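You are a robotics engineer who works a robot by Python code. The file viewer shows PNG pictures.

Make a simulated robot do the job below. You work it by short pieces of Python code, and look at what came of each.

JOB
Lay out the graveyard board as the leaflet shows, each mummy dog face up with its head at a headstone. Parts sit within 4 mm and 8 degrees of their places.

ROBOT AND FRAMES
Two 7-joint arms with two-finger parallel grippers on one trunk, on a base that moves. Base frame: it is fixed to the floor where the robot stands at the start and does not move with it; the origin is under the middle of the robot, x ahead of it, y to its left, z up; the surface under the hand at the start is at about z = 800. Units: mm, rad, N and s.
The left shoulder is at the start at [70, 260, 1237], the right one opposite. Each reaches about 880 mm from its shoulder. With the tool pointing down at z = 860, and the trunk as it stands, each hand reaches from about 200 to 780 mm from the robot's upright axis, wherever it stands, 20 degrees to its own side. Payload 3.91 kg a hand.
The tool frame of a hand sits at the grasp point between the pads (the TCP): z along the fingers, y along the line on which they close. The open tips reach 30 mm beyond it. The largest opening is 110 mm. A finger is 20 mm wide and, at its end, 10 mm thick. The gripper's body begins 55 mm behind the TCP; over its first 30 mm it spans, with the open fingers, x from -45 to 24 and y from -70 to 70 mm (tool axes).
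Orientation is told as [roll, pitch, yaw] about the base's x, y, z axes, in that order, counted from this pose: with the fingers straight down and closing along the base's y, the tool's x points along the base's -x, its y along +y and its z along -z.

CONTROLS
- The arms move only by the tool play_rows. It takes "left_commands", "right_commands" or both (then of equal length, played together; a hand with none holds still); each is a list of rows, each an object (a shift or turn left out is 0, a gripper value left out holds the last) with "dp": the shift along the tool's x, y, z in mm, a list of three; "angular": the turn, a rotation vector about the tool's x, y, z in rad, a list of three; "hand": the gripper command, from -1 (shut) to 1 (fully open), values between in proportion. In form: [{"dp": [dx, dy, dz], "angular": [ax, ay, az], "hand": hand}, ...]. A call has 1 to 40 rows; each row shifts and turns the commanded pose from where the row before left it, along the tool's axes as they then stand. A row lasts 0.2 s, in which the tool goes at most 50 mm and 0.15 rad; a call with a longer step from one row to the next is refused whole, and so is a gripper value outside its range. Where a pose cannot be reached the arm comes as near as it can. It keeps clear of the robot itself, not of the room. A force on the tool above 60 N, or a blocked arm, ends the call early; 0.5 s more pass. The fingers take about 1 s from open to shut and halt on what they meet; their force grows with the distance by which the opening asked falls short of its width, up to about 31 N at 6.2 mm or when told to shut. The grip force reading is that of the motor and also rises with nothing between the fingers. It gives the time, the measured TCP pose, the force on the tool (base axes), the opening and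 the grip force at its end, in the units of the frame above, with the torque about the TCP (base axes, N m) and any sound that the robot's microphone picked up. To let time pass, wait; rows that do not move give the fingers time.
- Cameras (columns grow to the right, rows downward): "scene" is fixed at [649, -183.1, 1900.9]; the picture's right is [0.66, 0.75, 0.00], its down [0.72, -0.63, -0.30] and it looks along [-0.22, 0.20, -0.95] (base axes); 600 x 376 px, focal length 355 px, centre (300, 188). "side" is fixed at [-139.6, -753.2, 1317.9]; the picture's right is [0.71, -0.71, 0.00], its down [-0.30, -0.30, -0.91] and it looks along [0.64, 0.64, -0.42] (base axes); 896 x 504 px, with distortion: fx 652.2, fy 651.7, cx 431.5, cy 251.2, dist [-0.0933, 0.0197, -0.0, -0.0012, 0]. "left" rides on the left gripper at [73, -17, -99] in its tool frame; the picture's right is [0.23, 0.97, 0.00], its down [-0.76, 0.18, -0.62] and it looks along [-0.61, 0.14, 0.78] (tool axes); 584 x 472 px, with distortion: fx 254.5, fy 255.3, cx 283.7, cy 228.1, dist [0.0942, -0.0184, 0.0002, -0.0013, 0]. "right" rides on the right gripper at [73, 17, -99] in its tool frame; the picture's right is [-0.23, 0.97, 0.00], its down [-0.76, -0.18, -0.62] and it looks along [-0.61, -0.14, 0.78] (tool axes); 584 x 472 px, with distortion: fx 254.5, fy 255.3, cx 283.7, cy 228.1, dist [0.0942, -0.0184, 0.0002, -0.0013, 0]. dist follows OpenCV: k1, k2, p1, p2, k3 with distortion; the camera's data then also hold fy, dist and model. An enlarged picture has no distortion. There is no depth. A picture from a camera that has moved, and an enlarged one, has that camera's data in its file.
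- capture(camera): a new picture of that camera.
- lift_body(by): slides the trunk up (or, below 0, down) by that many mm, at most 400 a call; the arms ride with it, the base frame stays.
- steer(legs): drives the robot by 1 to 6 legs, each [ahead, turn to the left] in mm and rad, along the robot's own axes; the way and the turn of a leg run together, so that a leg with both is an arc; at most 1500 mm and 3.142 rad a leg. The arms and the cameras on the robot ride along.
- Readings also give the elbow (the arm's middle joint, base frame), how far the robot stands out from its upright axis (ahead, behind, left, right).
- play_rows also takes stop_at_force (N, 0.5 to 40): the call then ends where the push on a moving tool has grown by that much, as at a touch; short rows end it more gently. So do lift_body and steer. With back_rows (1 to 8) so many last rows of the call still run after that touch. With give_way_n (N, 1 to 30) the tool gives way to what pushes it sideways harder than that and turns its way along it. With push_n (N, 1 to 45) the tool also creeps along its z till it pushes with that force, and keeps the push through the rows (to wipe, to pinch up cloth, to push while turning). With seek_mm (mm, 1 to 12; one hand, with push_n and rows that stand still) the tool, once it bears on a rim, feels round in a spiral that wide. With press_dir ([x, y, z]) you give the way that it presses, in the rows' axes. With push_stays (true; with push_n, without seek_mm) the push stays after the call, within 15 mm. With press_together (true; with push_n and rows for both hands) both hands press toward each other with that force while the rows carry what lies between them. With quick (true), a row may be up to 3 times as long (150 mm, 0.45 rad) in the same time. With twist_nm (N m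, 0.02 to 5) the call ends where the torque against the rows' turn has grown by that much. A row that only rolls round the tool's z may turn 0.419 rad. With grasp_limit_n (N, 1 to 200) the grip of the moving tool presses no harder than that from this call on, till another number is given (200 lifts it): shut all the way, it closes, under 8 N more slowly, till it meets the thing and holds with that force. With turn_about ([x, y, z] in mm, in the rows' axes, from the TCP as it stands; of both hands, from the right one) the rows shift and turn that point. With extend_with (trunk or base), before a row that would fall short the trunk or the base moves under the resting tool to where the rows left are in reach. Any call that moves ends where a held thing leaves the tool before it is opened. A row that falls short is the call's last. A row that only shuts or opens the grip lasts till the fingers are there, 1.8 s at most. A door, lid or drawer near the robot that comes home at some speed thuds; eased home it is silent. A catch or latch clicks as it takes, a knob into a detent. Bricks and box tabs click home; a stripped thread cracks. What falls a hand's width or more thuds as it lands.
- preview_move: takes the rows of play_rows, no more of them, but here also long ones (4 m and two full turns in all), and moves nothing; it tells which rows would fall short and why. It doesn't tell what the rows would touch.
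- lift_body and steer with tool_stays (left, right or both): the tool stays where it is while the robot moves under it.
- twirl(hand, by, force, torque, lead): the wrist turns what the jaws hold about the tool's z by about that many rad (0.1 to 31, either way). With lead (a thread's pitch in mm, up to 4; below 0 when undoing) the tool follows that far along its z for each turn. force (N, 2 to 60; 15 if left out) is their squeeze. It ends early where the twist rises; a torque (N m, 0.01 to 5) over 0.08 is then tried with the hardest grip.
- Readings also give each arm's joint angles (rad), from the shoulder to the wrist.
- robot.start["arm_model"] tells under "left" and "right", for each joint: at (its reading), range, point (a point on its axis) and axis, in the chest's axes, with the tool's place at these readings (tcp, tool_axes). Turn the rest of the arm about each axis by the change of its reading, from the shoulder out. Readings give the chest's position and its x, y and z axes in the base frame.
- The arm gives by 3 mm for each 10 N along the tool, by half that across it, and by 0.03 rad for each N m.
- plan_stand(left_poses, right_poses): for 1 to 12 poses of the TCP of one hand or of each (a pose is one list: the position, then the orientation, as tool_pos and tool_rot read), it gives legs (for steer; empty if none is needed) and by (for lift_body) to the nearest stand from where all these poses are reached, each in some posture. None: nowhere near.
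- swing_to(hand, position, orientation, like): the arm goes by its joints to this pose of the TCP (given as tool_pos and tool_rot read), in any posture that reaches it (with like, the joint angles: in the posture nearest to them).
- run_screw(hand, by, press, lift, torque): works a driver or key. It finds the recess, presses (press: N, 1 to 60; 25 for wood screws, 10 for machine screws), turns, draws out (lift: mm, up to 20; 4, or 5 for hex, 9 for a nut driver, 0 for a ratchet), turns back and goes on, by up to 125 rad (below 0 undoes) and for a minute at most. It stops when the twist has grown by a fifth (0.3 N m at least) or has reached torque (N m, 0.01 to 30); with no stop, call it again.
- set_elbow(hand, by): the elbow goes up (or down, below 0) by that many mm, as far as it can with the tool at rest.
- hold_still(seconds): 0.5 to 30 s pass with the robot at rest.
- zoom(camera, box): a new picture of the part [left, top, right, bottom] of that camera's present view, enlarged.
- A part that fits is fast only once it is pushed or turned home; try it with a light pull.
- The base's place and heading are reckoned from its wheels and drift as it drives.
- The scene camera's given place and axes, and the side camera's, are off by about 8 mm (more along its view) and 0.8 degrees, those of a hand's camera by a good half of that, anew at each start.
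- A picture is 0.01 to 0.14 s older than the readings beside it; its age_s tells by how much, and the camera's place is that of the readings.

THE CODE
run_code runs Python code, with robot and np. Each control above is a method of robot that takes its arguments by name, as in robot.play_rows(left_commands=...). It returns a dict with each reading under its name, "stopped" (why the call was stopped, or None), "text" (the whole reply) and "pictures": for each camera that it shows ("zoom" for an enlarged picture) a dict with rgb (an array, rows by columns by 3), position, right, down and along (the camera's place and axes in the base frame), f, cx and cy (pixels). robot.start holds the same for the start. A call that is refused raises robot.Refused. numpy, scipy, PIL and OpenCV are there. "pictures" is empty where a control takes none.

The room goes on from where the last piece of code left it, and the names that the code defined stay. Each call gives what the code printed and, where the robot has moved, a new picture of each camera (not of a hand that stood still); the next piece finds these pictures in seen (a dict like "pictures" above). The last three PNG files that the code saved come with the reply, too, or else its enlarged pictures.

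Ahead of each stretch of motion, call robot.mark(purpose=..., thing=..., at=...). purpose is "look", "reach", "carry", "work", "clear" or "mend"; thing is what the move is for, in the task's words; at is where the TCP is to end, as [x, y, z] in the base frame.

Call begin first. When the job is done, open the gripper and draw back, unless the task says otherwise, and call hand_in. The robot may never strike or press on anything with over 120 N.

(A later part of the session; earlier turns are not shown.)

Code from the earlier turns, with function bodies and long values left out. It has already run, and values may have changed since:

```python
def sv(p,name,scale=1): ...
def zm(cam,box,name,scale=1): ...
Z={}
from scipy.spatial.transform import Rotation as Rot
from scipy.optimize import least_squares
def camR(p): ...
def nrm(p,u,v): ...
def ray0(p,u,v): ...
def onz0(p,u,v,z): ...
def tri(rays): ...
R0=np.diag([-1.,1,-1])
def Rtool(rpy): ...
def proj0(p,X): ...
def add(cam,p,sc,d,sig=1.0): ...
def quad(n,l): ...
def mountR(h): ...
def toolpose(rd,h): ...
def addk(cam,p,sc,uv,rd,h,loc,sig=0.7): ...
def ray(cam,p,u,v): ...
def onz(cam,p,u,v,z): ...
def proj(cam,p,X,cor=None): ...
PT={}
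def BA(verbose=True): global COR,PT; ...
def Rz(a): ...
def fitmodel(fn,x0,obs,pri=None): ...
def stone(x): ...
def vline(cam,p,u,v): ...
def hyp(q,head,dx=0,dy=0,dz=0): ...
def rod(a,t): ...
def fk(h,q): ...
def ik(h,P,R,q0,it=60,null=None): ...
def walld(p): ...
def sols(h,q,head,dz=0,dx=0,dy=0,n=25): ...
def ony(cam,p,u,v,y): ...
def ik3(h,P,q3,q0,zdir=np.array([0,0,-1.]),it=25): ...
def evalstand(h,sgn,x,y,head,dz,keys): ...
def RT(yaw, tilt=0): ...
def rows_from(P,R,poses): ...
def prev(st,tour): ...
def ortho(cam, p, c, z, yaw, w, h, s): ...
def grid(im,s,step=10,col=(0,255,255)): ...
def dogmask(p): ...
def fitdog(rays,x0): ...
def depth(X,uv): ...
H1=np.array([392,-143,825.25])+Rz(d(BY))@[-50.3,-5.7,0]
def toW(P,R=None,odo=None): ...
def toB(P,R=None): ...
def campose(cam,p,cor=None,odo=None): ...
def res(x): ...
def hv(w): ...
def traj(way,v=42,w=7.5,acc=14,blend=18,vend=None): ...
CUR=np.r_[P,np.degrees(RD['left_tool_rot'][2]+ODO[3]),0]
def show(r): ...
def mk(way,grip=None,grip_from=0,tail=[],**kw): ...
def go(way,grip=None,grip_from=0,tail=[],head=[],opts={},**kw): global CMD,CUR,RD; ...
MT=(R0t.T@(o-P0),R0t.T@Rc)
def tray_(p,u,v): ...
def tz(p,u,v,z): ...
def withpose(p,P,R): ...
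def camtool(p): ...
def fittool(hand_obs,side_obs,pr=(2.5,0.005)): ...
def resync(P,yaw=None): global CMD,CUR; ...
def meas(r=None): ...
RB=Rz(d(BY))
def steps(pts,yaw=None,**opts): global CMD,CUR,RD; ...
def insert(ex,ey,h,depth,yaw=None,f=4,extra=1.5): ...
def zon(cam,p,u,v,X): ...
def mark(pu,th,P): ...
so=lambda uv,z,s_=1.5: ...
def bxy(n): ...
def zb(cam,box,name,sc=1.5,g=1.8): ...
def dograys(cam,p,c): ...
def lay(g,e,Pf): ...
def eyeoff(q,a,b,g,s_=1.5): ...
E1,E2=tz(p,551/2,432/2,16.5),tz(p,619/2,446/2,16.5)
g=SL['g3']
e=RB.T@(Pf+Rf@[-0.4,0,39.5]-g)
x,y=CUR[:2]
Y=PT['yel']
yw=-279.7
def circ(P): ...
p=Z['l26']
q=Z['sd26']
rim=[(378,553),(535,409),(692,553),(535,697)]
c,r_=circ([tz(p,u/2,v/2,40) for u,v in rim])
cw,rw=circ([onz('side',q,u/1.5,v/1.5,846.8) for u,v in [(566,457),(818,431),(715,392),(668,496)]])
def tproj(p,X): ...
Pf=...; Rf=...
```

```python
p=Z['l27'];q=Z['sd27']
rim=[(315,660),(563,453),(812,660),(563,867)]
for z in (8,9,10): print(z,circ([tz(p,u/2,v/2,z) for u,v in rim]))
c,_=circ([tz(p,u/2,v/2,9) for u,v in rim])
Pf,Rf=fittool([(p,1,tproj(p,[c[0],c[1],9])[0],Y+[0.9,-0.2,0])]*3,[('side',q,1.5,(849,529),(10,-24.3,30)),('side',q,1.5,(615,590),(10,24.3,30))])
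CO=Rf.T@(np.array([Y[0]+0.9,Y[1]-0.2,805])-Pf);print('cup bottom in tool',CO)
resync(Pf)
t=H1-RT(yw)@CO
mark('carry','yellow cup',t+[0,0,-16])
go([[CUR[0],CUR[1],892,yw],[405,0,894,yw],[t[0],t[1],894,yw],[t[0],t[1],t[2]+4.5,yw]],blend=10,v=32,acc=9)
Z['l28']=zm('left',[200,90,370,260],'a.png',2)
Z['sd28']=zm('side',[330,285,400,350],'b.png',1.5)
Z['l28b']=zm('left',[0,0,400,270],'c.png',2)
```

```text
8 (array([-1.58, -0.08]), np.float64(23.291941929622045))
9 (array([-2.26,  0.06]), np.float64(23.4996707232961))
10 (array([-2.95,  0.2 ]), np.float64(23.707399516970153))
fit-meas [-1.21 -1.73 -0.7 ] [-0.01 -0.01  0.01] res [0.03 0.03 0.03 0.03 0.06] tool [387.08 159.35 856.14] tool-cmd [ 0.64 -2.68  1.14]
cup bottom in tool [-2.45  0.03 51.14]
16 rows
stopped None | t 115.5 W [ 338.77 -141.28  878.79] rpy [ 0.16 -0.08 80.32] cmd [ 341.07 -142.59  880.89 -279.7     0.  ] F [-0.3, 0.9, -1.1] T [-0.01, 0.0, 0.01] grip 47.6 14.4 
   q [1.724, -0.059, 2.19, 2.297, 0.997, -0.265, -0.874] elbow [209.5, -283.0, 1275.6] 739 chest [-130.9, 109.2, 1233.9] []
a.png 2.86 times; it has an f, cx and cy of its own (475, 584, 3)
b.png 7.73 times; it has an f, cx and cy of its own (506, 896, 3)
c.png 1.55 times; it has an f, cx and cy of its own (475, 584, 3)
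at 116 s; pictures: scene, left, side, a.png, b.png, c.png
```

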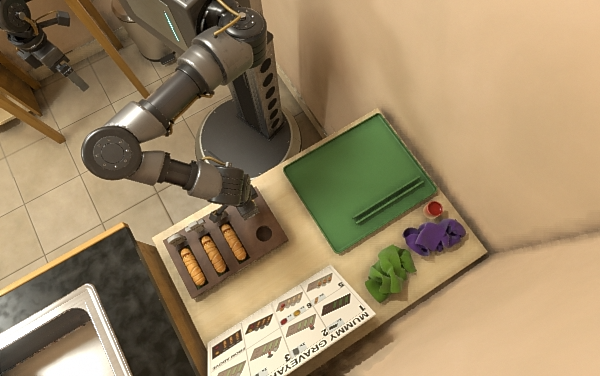

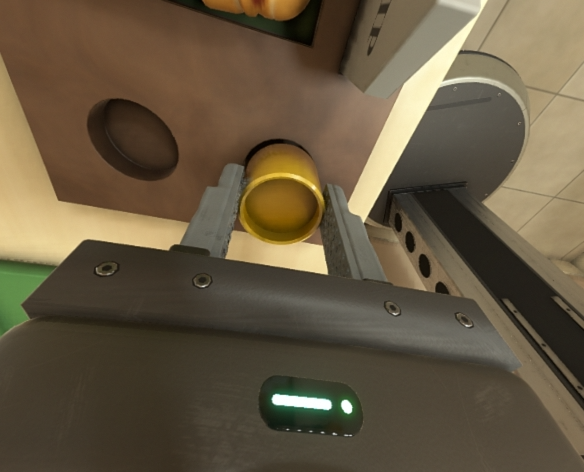

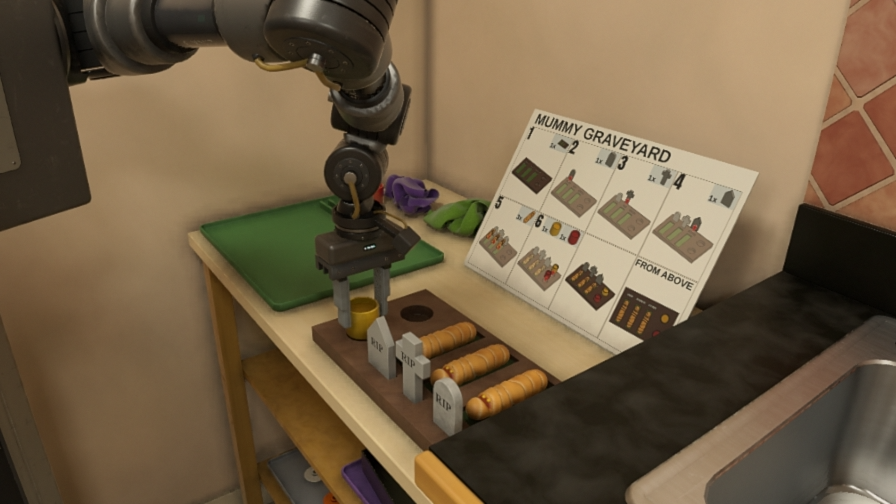

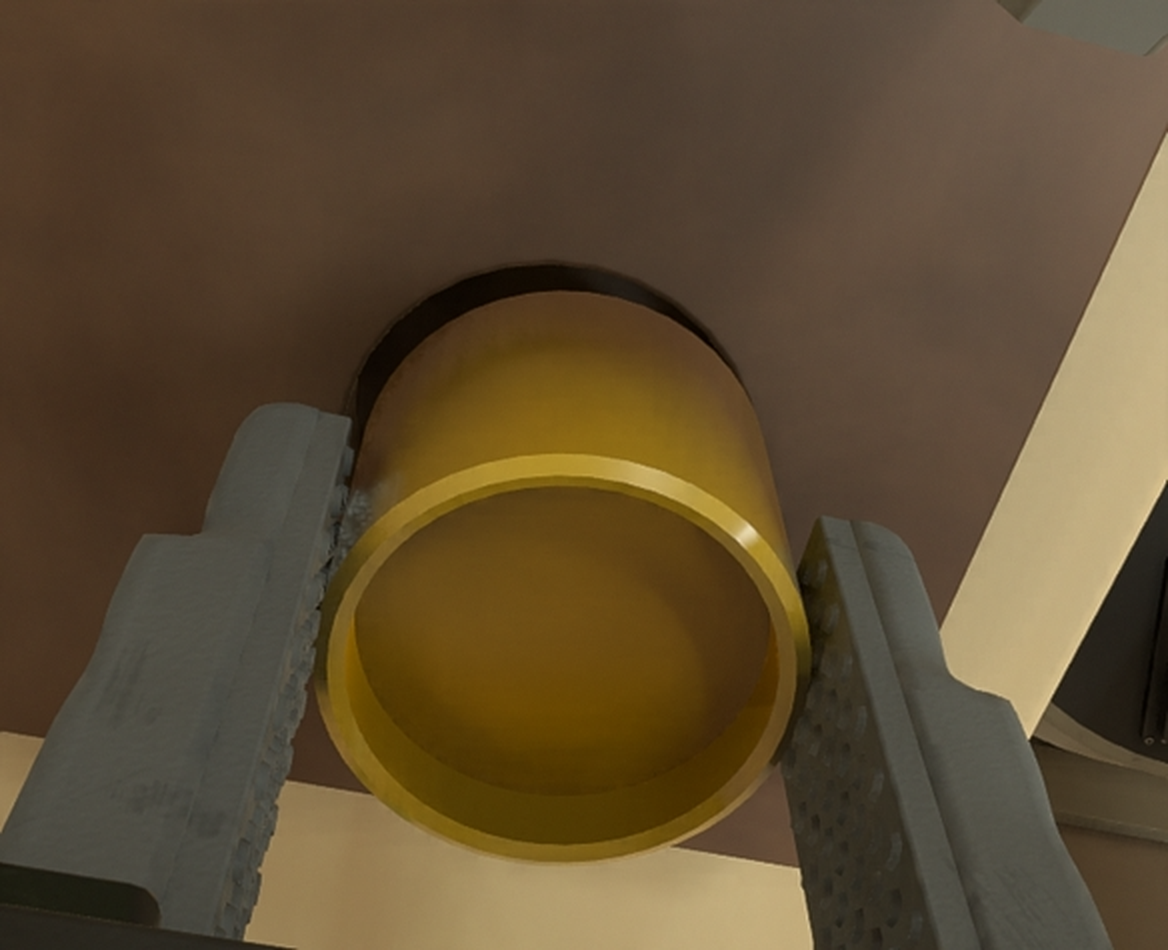

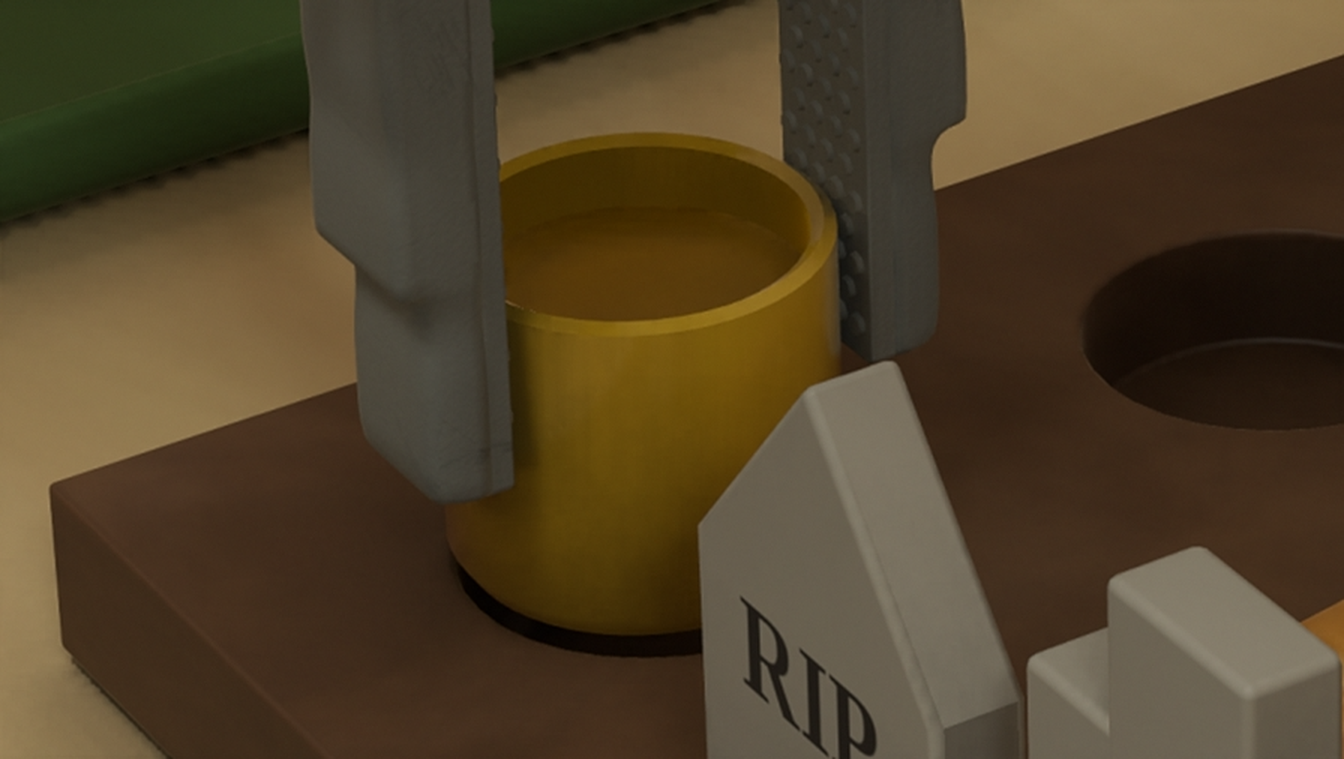

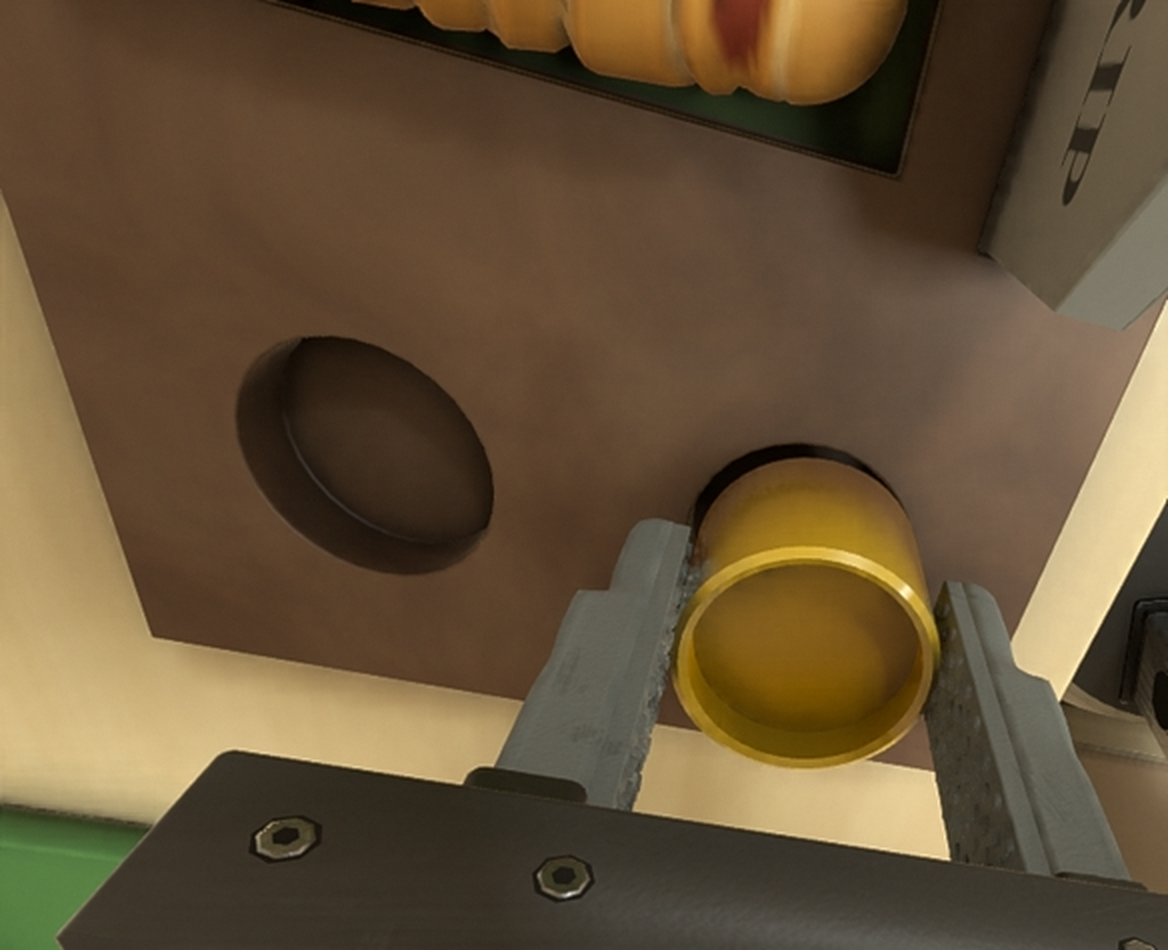

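```python
p=Z['l28'];q=Z['sd28'];pb=Z['l28b']
Pf,Rf=fittool([(pb,2,(901,180),PT['g3b']),(pb,2,(151,638),PT['Bc']),(pb,2,(977,254),PT['s3c'])],[('side',q,1.5,(514,485),(10,24.3,30)),('side',q,1.5,(872,365),(10,-24.3,30))])
print('cup vs hole',RB.T@(Pf+Rf@CO-H1))
def circr(P,r,c0):
    P=np.array(P)[:,:2];s=least_squares(lambda c:np.linalg.norm(P-c,axis=1)-r,np.array(c0[:2],float));return s.x
hole=[(357,378),(420,302),(480,272),(545,262),(620,276),(690,314),(738,373)];cupb=[(374,403),(420,342),(480,305),(560,290),(640,305),(700,340),(745,393)]
cb=circr([tz(p,u/2,v/2,50.7) for u,v in cupb],23.8,[0,0]);print('cup bottom',cb,circ([tz(p,u/2,v/2,50.7) for u,v in cupb]))
for h in (2,3,4):
    ch=circr([tz(p,u/2,v/2,51.3+h) for u,v in hole],24.6,[0,0])
    cs=circr([so(uv,825.25+h+0.4) for uv in [(452,555),(490,597),(550,624),(630,636),(698,630)]],23.8,H1);hs=circr([so(uv,825.1) for uv in [(461,587),(500,624),(560,648),(635,657),(700,652)]],24.6,H1)
    print(h,'hand',(ch-cb)[::-1],'side',RB[:2,:2].T@(cs-hs),hs-H1[:2])
```

```text
fit-meas [ 0.12 -2.23  0.97] [-0.18  0.08  0.26] res [0.81 0.2  0.45 0.69 0.43] tool [ 338.9  -143.5   879.76] tool-cmd [-2.18 -0.92 -1.13]
cup vs hole [-2.19 -1.36  3.36]
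cup bottom [-3.85 -0.06] (array([-4.05, -0.01]), np.float64(23.965614990828318))
2 hand [-1.78  0.89] side [-0.66  0.36] [-0.26  0.89]
3 hand [-1.73  0.58] side [-1.38 -1.02] [-0.26  0.89]
4 hand [-1.68  0.26] side [-2.1 -2.4] [-0.26  0.89]
at 116 s; pictures: none, as the robot has not moved
```

```python
def insert(ex,ey,h,f=3):
    c=CUR[:3]-RB@[ex,ey,h]
    steps([c+[0,0,z] for z in (min(h-0.8,2.2),1.0,-0.2,-1.4,-2.8,-5,-8.5,-12,-14.5,-15.8,-17,-18)],stop_at_force=f)
resync(Pf)
insert(-1.7,-0.6,3.2)
Z['l29']=zm('left',[200,90,370,260],'a.png',2)
Z['sd29']=zm('side',[330,285,400,350],'b.png',1.5)
```

```text
stopped stopped in row 7 (left hand): the force on the tool changed by as much as was asked; the commanded pose now lies on the row's line, as far along as the tool got | t 117.5 W [ 341.59 -140.66  875.53] rpy [ 0.15  0.12 80.28] cmd [ 341.71 -142.89  876.5  -279.7     0.  ] F [-0.2, -0.2, -1.3] T [0.0, 0.01, 0.01] grip 47.6 14.3 
   q [1.712, -0.052, 2.194, 2.286, 0.998, -0.272, -0.873] elbow [213.8, -281.0, 1270.8] 736 chest [-131.3, 109.3, 1233.9] []
moved [ 2.67  1.08 -3.26]
a.png 2.86 times; it has an f, cx and cy of its own (475, 584, 3)
b.png 7.73 times; it has an f, cx and cy of its own (506, 896, 3)
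at 117 s; pictures: scene, left, side, a.png, b.png
```

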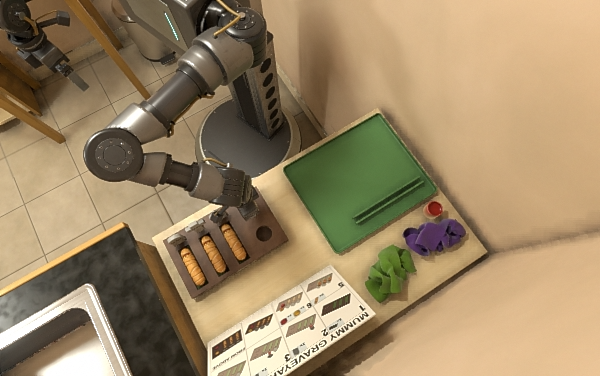

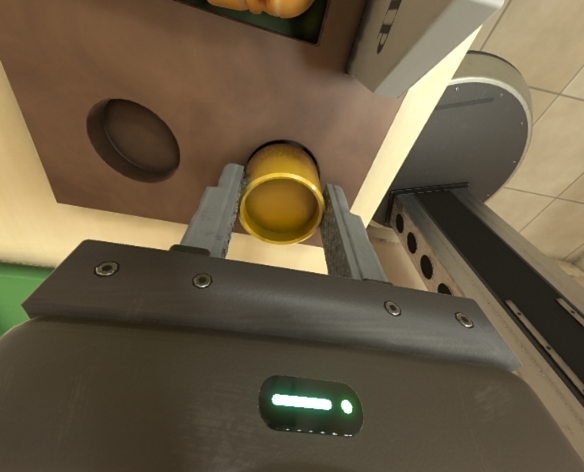

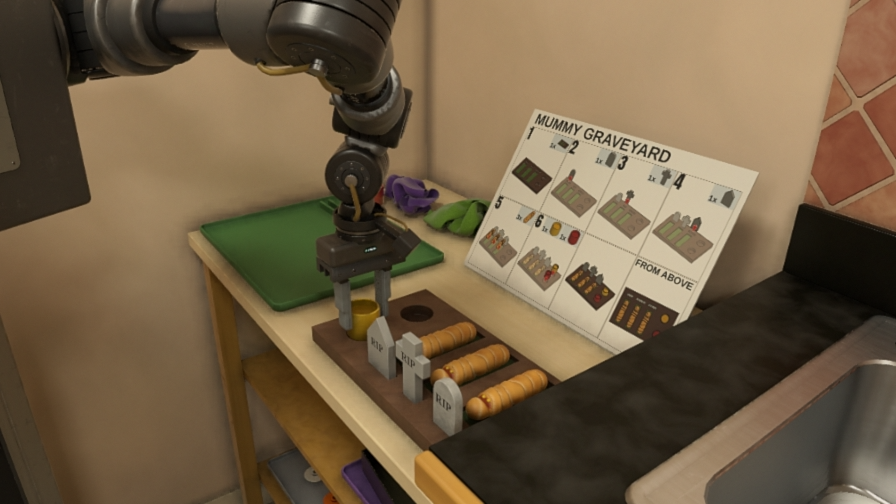

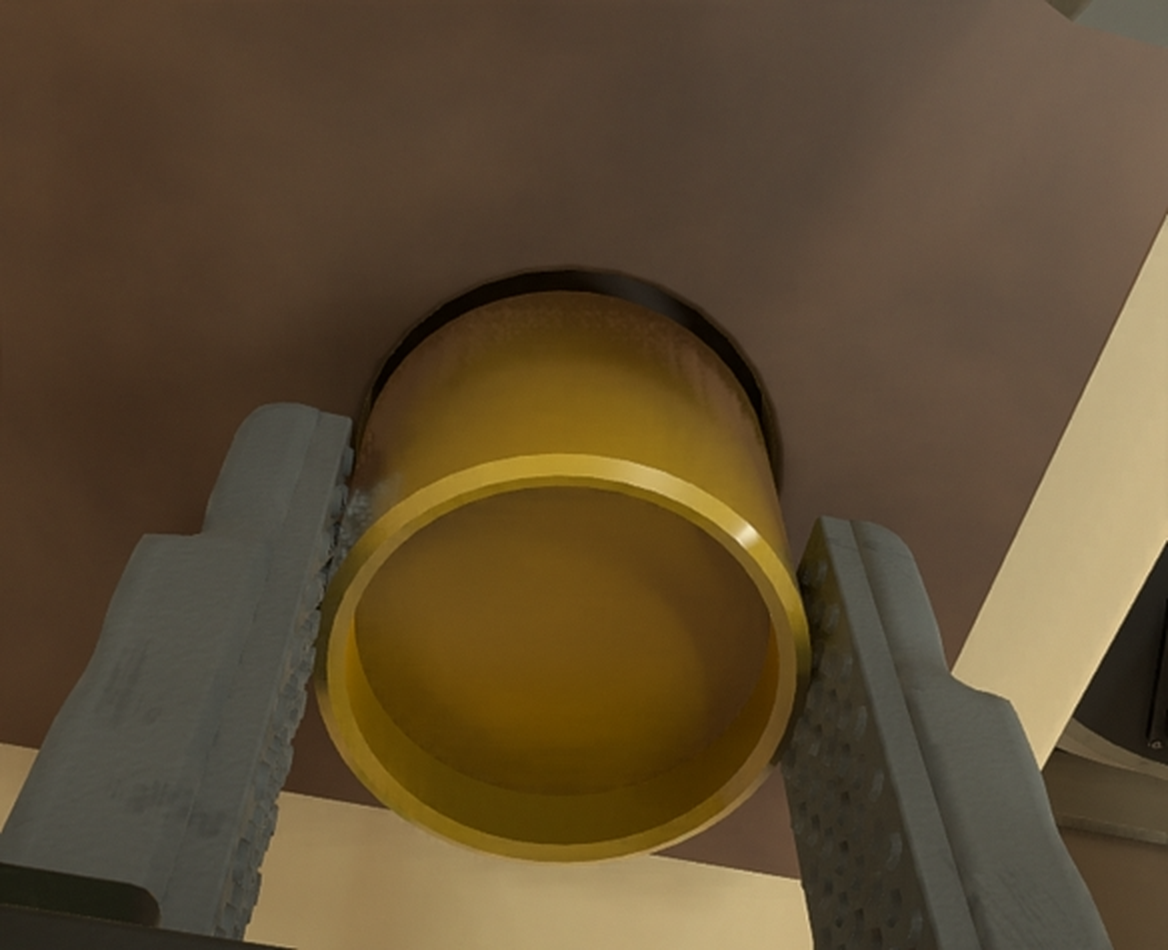

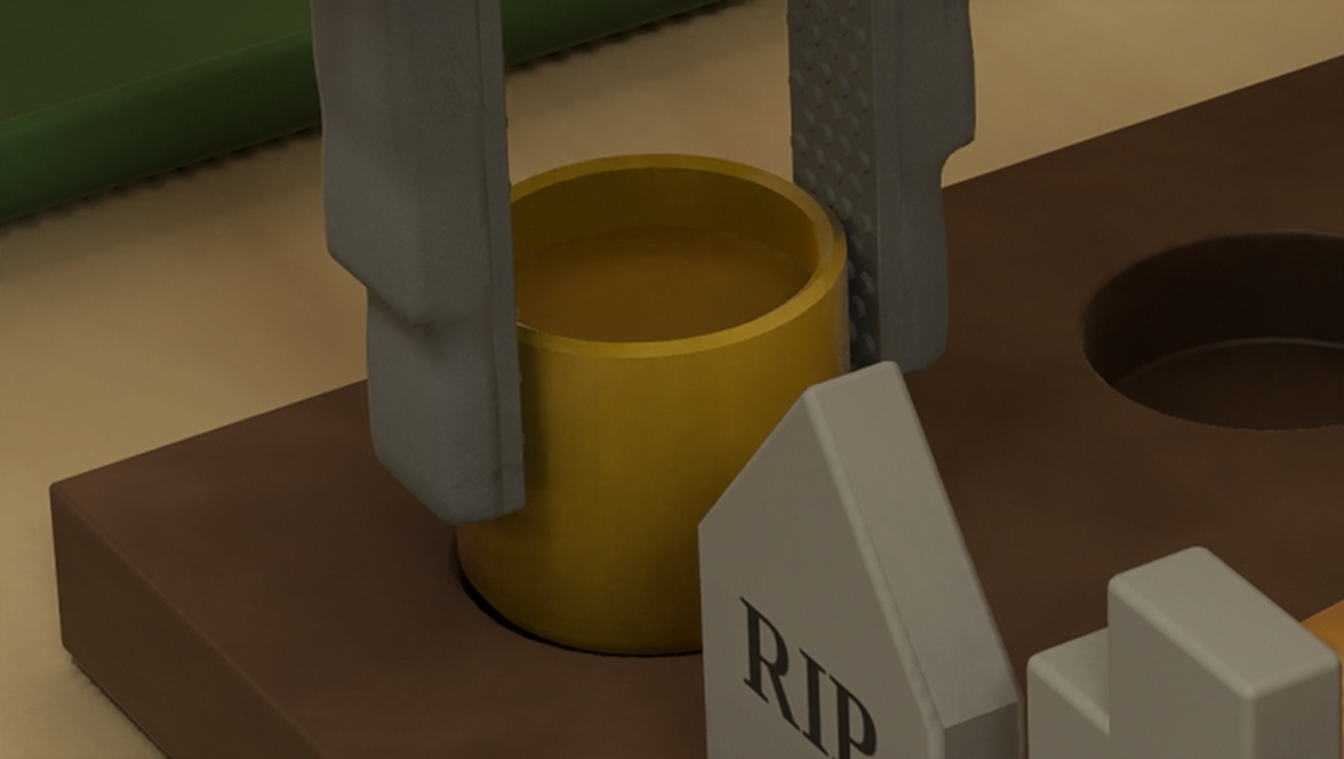

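```python
p=Z['l29'];q=Z['sd29']
hole=[(374,385),(420,322),(490,281),(565,269),(640,281),(710,322),(762,393)]
for h in (-1,-0.5,0,0.5):
    ch=circr([tz(p,u/2,v/2,51.3+h) for u,v in hole],24.6,[0,0])
    cs=circr([so(uv,825.25+h+0.4) for uv in [(463,572),(500,616),(560,643),(640,655),(700,650)]],23.8,H1)
    print(h,'hand',(ch-cb)[::-1],circ([tz(p,u/2,v/2,51.3+h) for u,v in hole])[1],'side',RB[:2,:2].T@(cs-hs))
zb('side',[338,312,384,346],'a.png');zb('scene',[234,194,266,224],'b.png')
```

```text
-1 hand [0.12 1.64] 24.266808244399005 side [0.53 0.2 ]
-0.5 hand [0.15 1.48] 24.345378886356208 side [ 0.17 -0.49]
0 hand [0.18 1.33] 24.4239495283134 side [-0.18 -1.17]
0.5 hand [0.22 1.17] 24.502520170270596 side [-0.54 -1.86]
at 117 s; pictures: a.png, b.png
```

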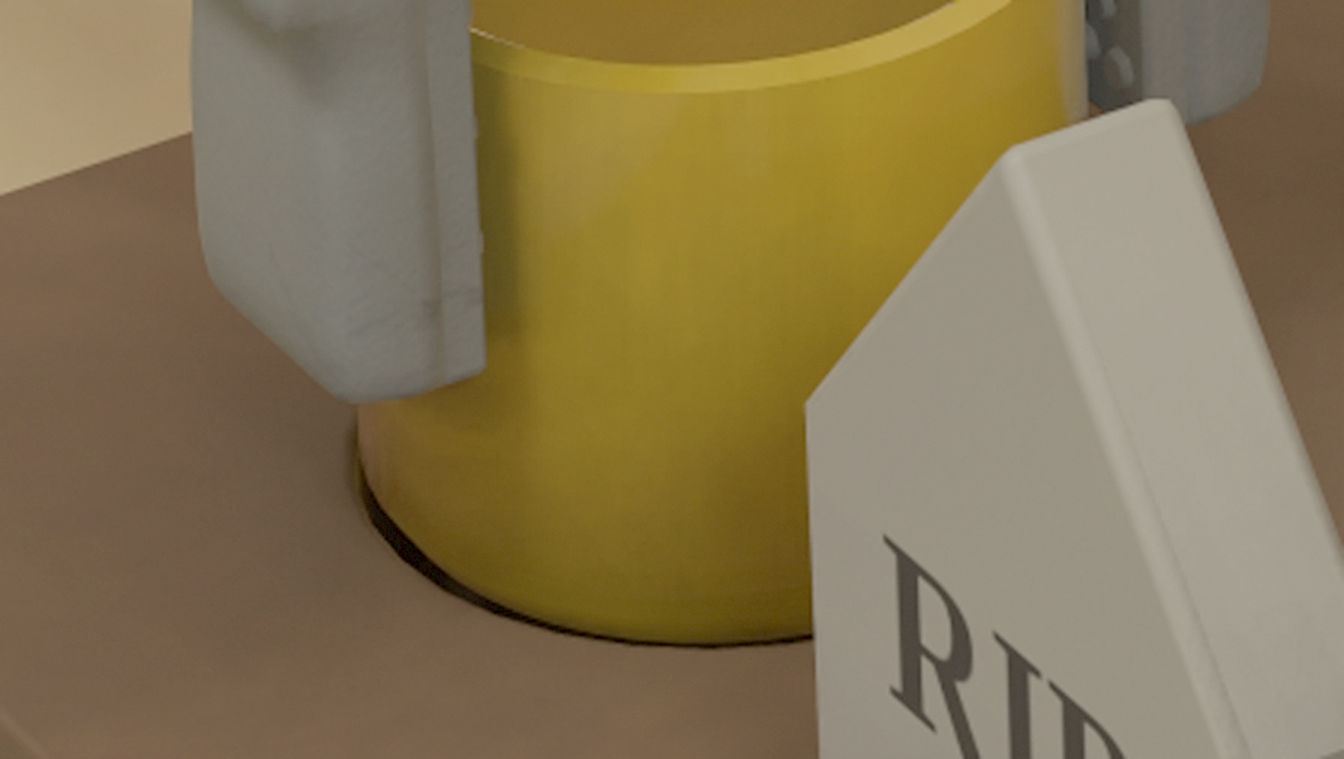

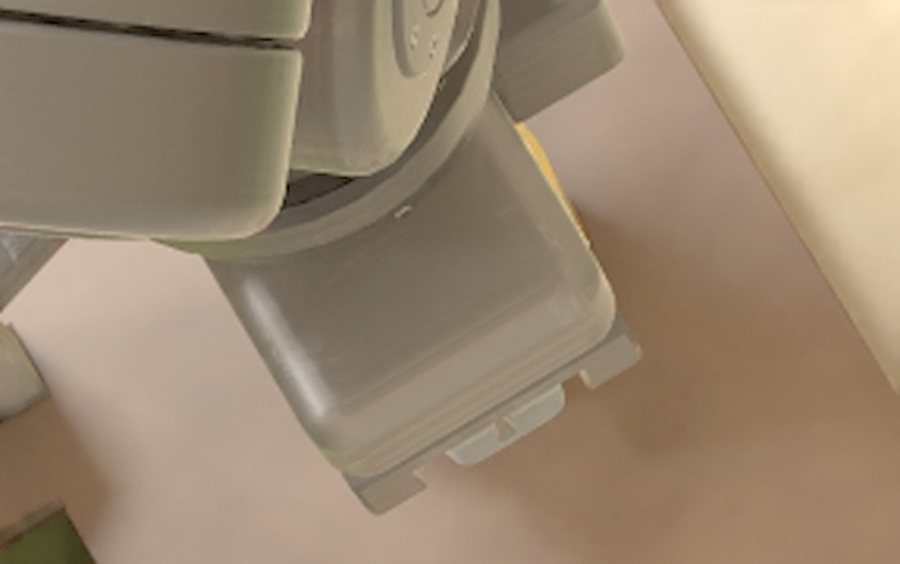

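```python
c=CUR[:3]-RB@[0.2,1.2,0]
steps([c+[0,0,z] for z in (0,-0.8,-1.8,-3.2,-5.5,-9,-12,-14,-15.3,-16.4,-17.5)],stop_at_force=4)
Z['l29']=zm('left',[200,90,370,260],'a.png',2)
Z['sd29']=zm('side',[330,285,400,350],'b.png',1.5)
```

```text
stopped stopped in row 10 (left hand): the force on the tool changed by as much as was asked; the commanded pose now lies on the row's line, as far along as the tool got | t 119.9 W [ 342.15 -140.6   860.16] rpy [ 0.12  0.01 80.3 ] cmd [ 342.28 -142.83  861.13 -279.7     0.  ] F [0.0, 0.0, -1.1] T [-0.02, 0.01, -0.01] grip 47.6 14.2 
   q [1.674, -0.052, 2.21, 2.258, 0.997, -0.298, -0.848] elbow [212.3, -283.8, 1253.8] 739 chest [-131.0, 109.2, 1233.8] []
moved [  0.55   0.15 -15.37]
a.png 2.86 times; it has an f, cx and cy of its own (475, 584, 3)
b.png 7.73 times; it has an f, cx and cy of its own (506, 896, 3)
at 120 s; pictures: scene, left, side, a.png, b.png
```

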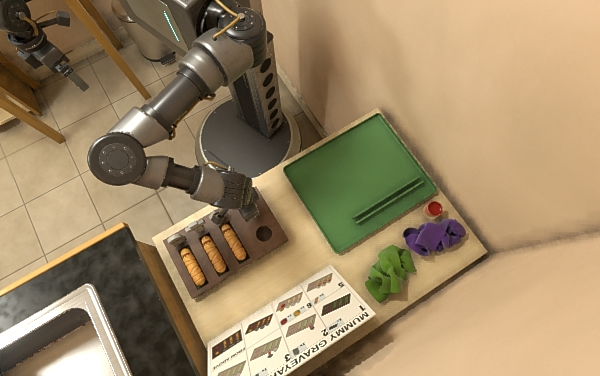

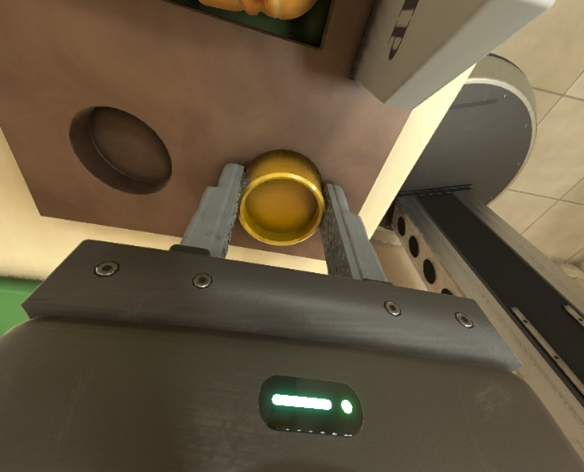

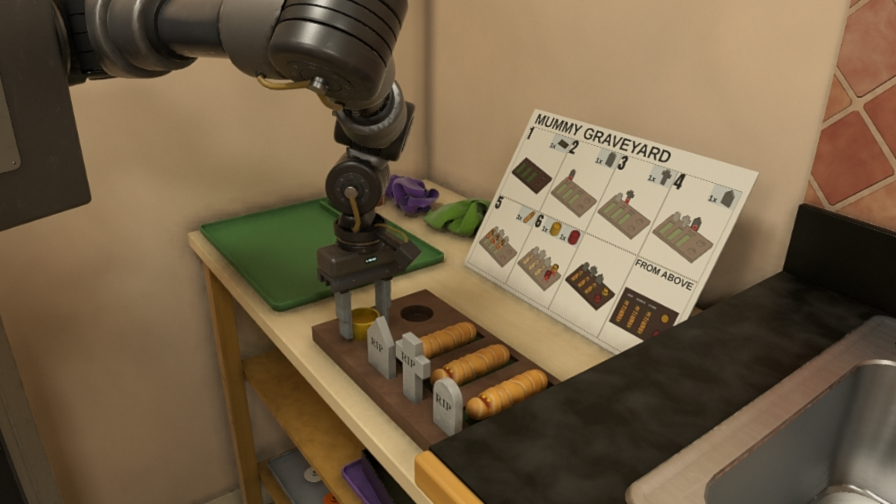

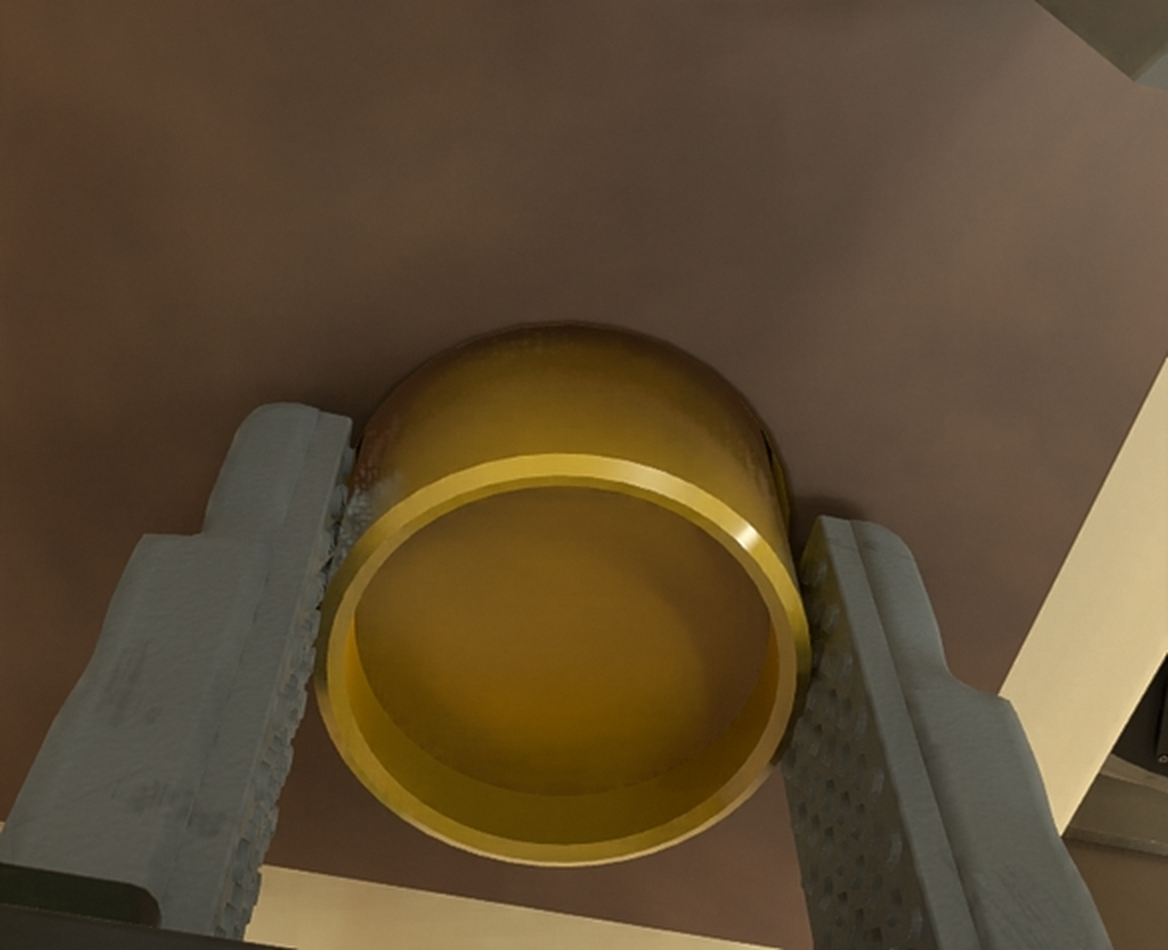

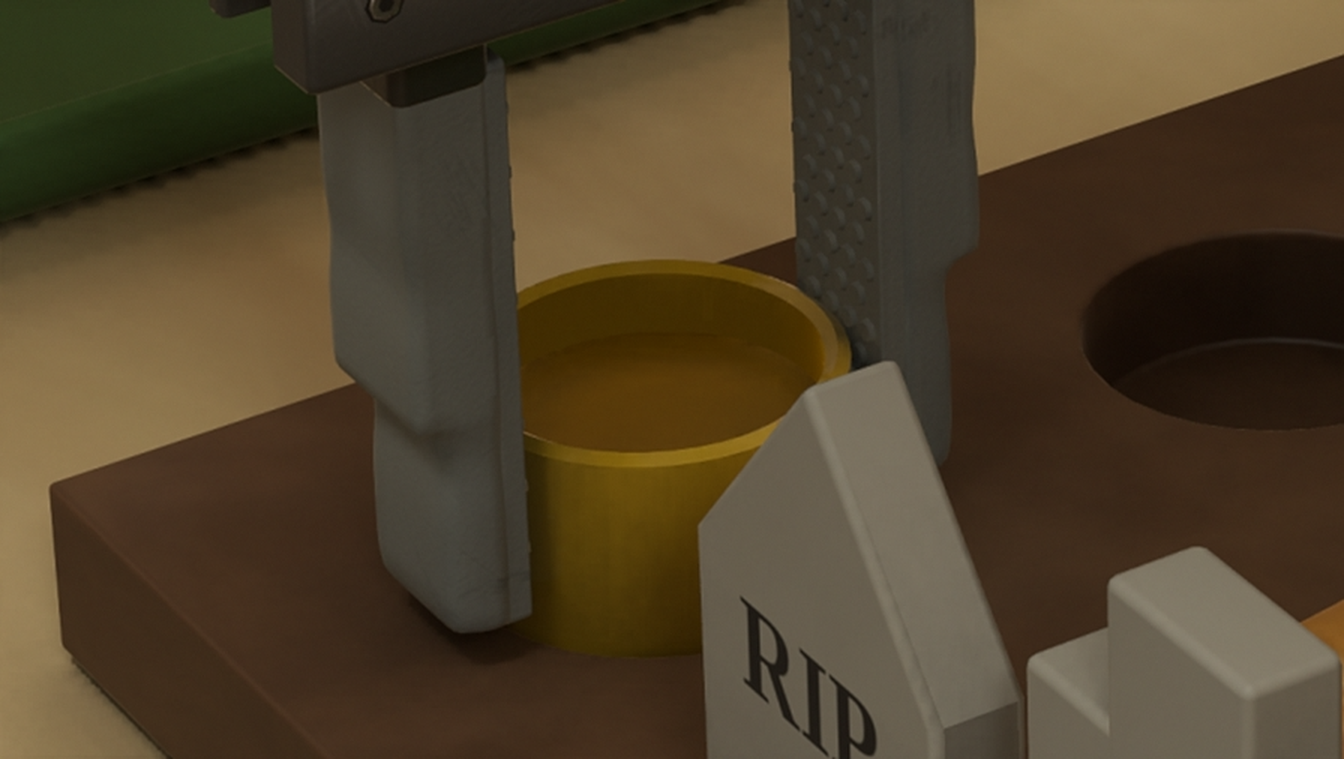

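```python
resync([H1[0]-0.5,H1[1]-3.0,860.3])
x,y=CUR[:2]
mark('clear','yellow cup',[x,y,897])
go([[x,y,897,CUR[3]]],head=[{'hand':hv(62)}])
C=np.array([720,284.5,841.7]);yw=-230
mark('reach','red cup',[C[0],C[1],852])
go([[520,50,915,-250],[C[0]-8,C[1]-8,908,yw],[C[0],C[1],887,yw]],blend=10)
Z['l30']=zm('left',[170,30,420,270],'a.png',2)
Z['sd30']=zm('side',[335,140,415,220],'b.png',1.5)
Z['sd30b']=zm('side',[330,285,400,350],'c.png',1)
```

```text
5 rows
stopped None | t 121.5 W [ 342.09 -141.9   897.29] rpy [ 0.1   0.06 80.34] cmd [ 340.96 -143.16  897.   -279.7     0.  ] F [0.3, -0.6, 0.2] T [0.0, -0.01, -0.01] grip 62.2 0.0 
   q [1.766, -0.063, 2.152, 2.327, 1.012, -0.223, -0.906] elbow [208.0, -281.3, 1289.8] 737 chest [-131.1, 109.2, 1233.9] []
18 rows
stopped None | t 125.6 W [719.54 284.52 886.7 ] rpy [  0.05  -0.03 130.14] cmd [ 720.   284.5  887.  -230.     0. ] F [-0.9, 0.5, 0.4] T [-0.01, -0.03, -0.01] grip 62.2 0.1 
   q [2.049, 1.578, 1.723, 0.663, 1.147, 0.482, -0.244] elbow [506.4, 184.3, 1217.9] 228 chest [-130.3, 110.4, 1235.1] []
a.png 2.06 times; it has an f, cx and cy of its own (475, 584, 3)
b.png 6.28 times; it has an f, cx and cy of its own (506, 896, 3)
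c.png 7.73 times; it has an f, cx and cy of its own (506, 896, 3)
at 126 s; pictures: scene, left, side, a.png, b.png, c.png
```

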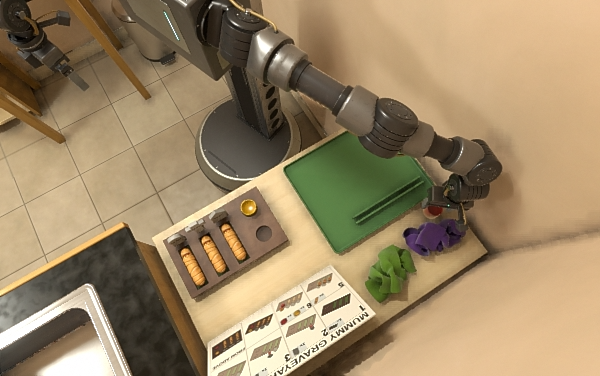

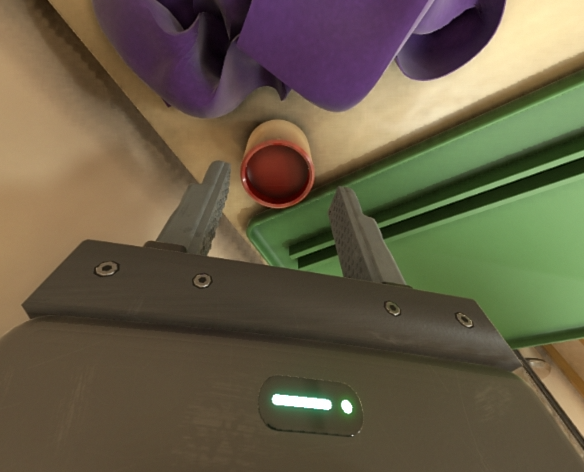

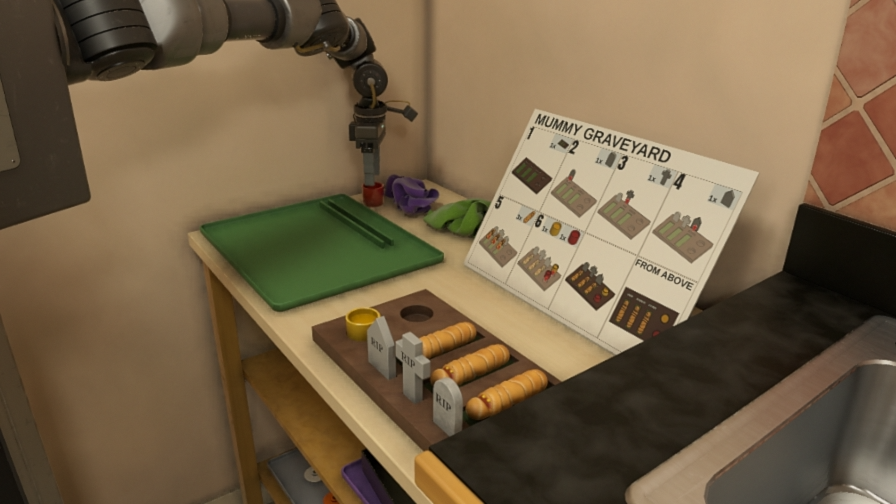

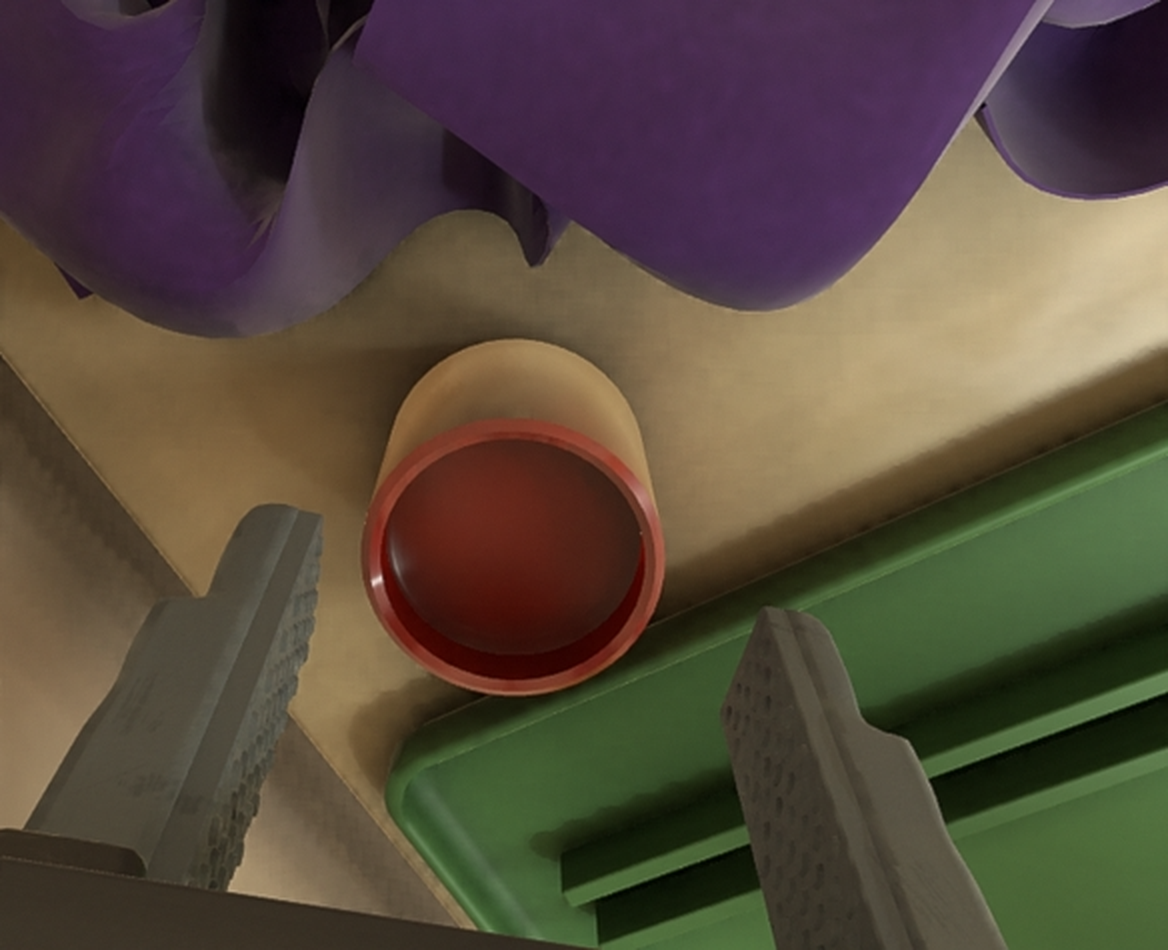

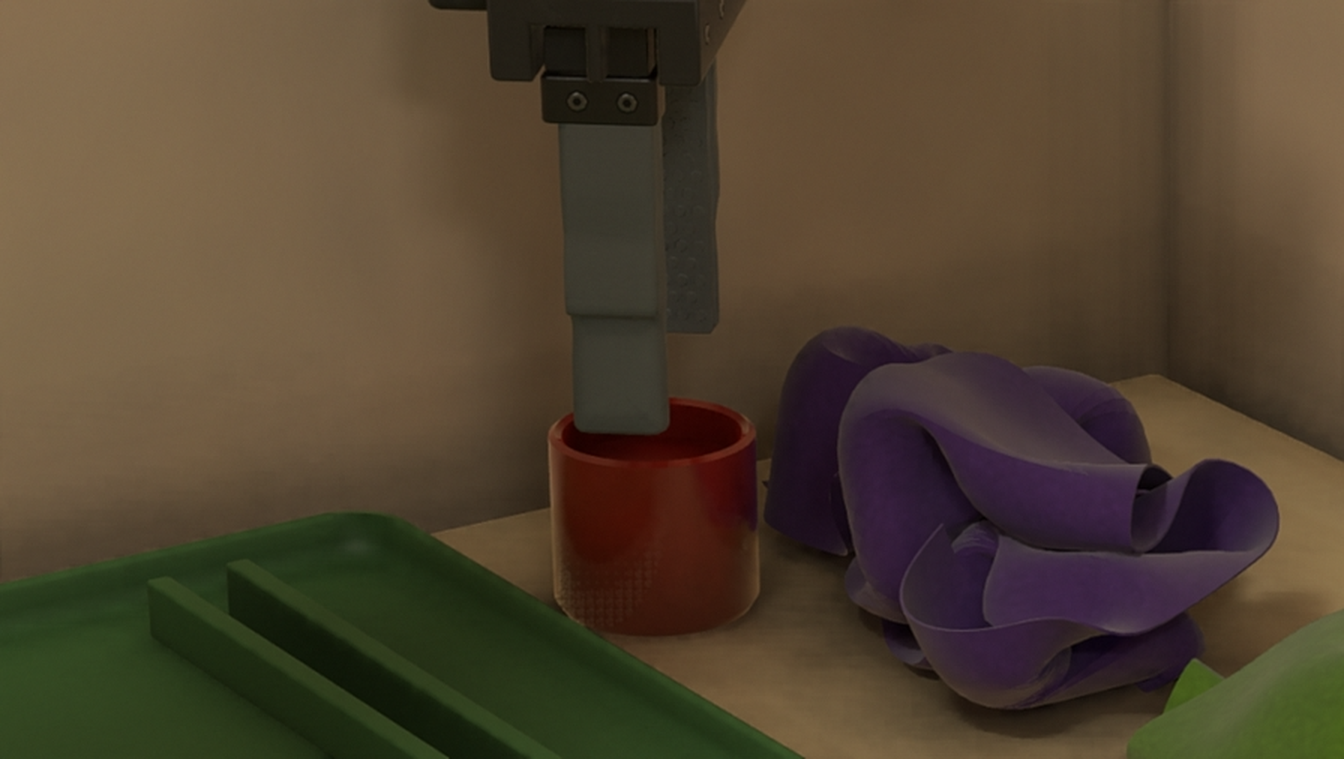

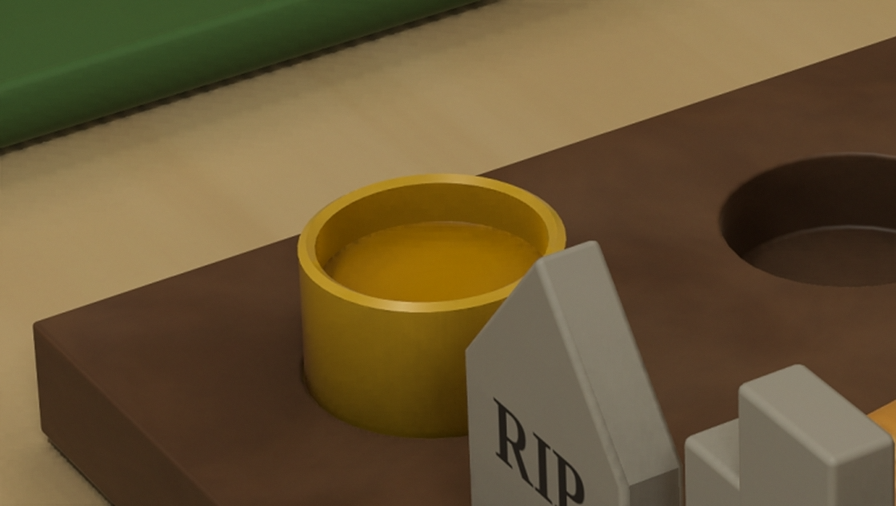

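```python
p=Z['l30'];q=Z['sd30']
rim=[(361,552),(510,419),(665,560),(517,696)]
c,r_=circ([tz(p,u/2,v/2,45) for u,v in rim]);print(c,r_)
Pf,Rf=fittool([(p,1,tproj(p,[c[0],c[1],45])[0],C)]*3,[('side',q,1.5,(712,334),(10,-31.6,30)),('side',q,1.5,(618,434),(0,41,30))])
assert np.linalg.norm(Pf-CUR[:3])<7
resync(Pf)
go([[C[0],C[1],876,yw],[C[0],C[1],852,yw]],blend=4,tail=[{'hand':-1}])
Z['l31']=zm('left',[200,90,370,260],'a.png',2)
Z['sd31']=zm('side',[335,140,415,220],'b.png',1.5)
```

```text
[-0.26 -3.39] 23.73048959545254
fit-meas [-2.12 -2.04 -0.3 ] [-0.12  0.04  0.02] res [0.18 0.18 0.18 0.33 0.27] tool [717.42 282.48 886.39] tool-cmd [-2.58 -2.02 -0.61]
5 rows
stopped None | t 128.3 W [722.98 287.08 852.25] rpy [  0.1   -0.06 130.01] cmd [ 720.   284.5  852.  -230.     0. ] F [0.1, 0.9, -0.3] T [0.03, 0.04, 0.06] grip 47.0 14.8 
   q [2.192, 1.644, 1.787, 0.623, 0.963, 0.616, -0.368] elbow [497.7, 196.5, 1199.5] 217 chest [-130.2, 110.0, 1235.1] []
a.png 2.86 times; it has an f, cx and cy of its own (475, 584, 3)
b.png 6.28 times; it has an f, cx and cy of its own (506, 896, 3)
at 128 s; pictures: scene, left, side, a.png, b.png
```

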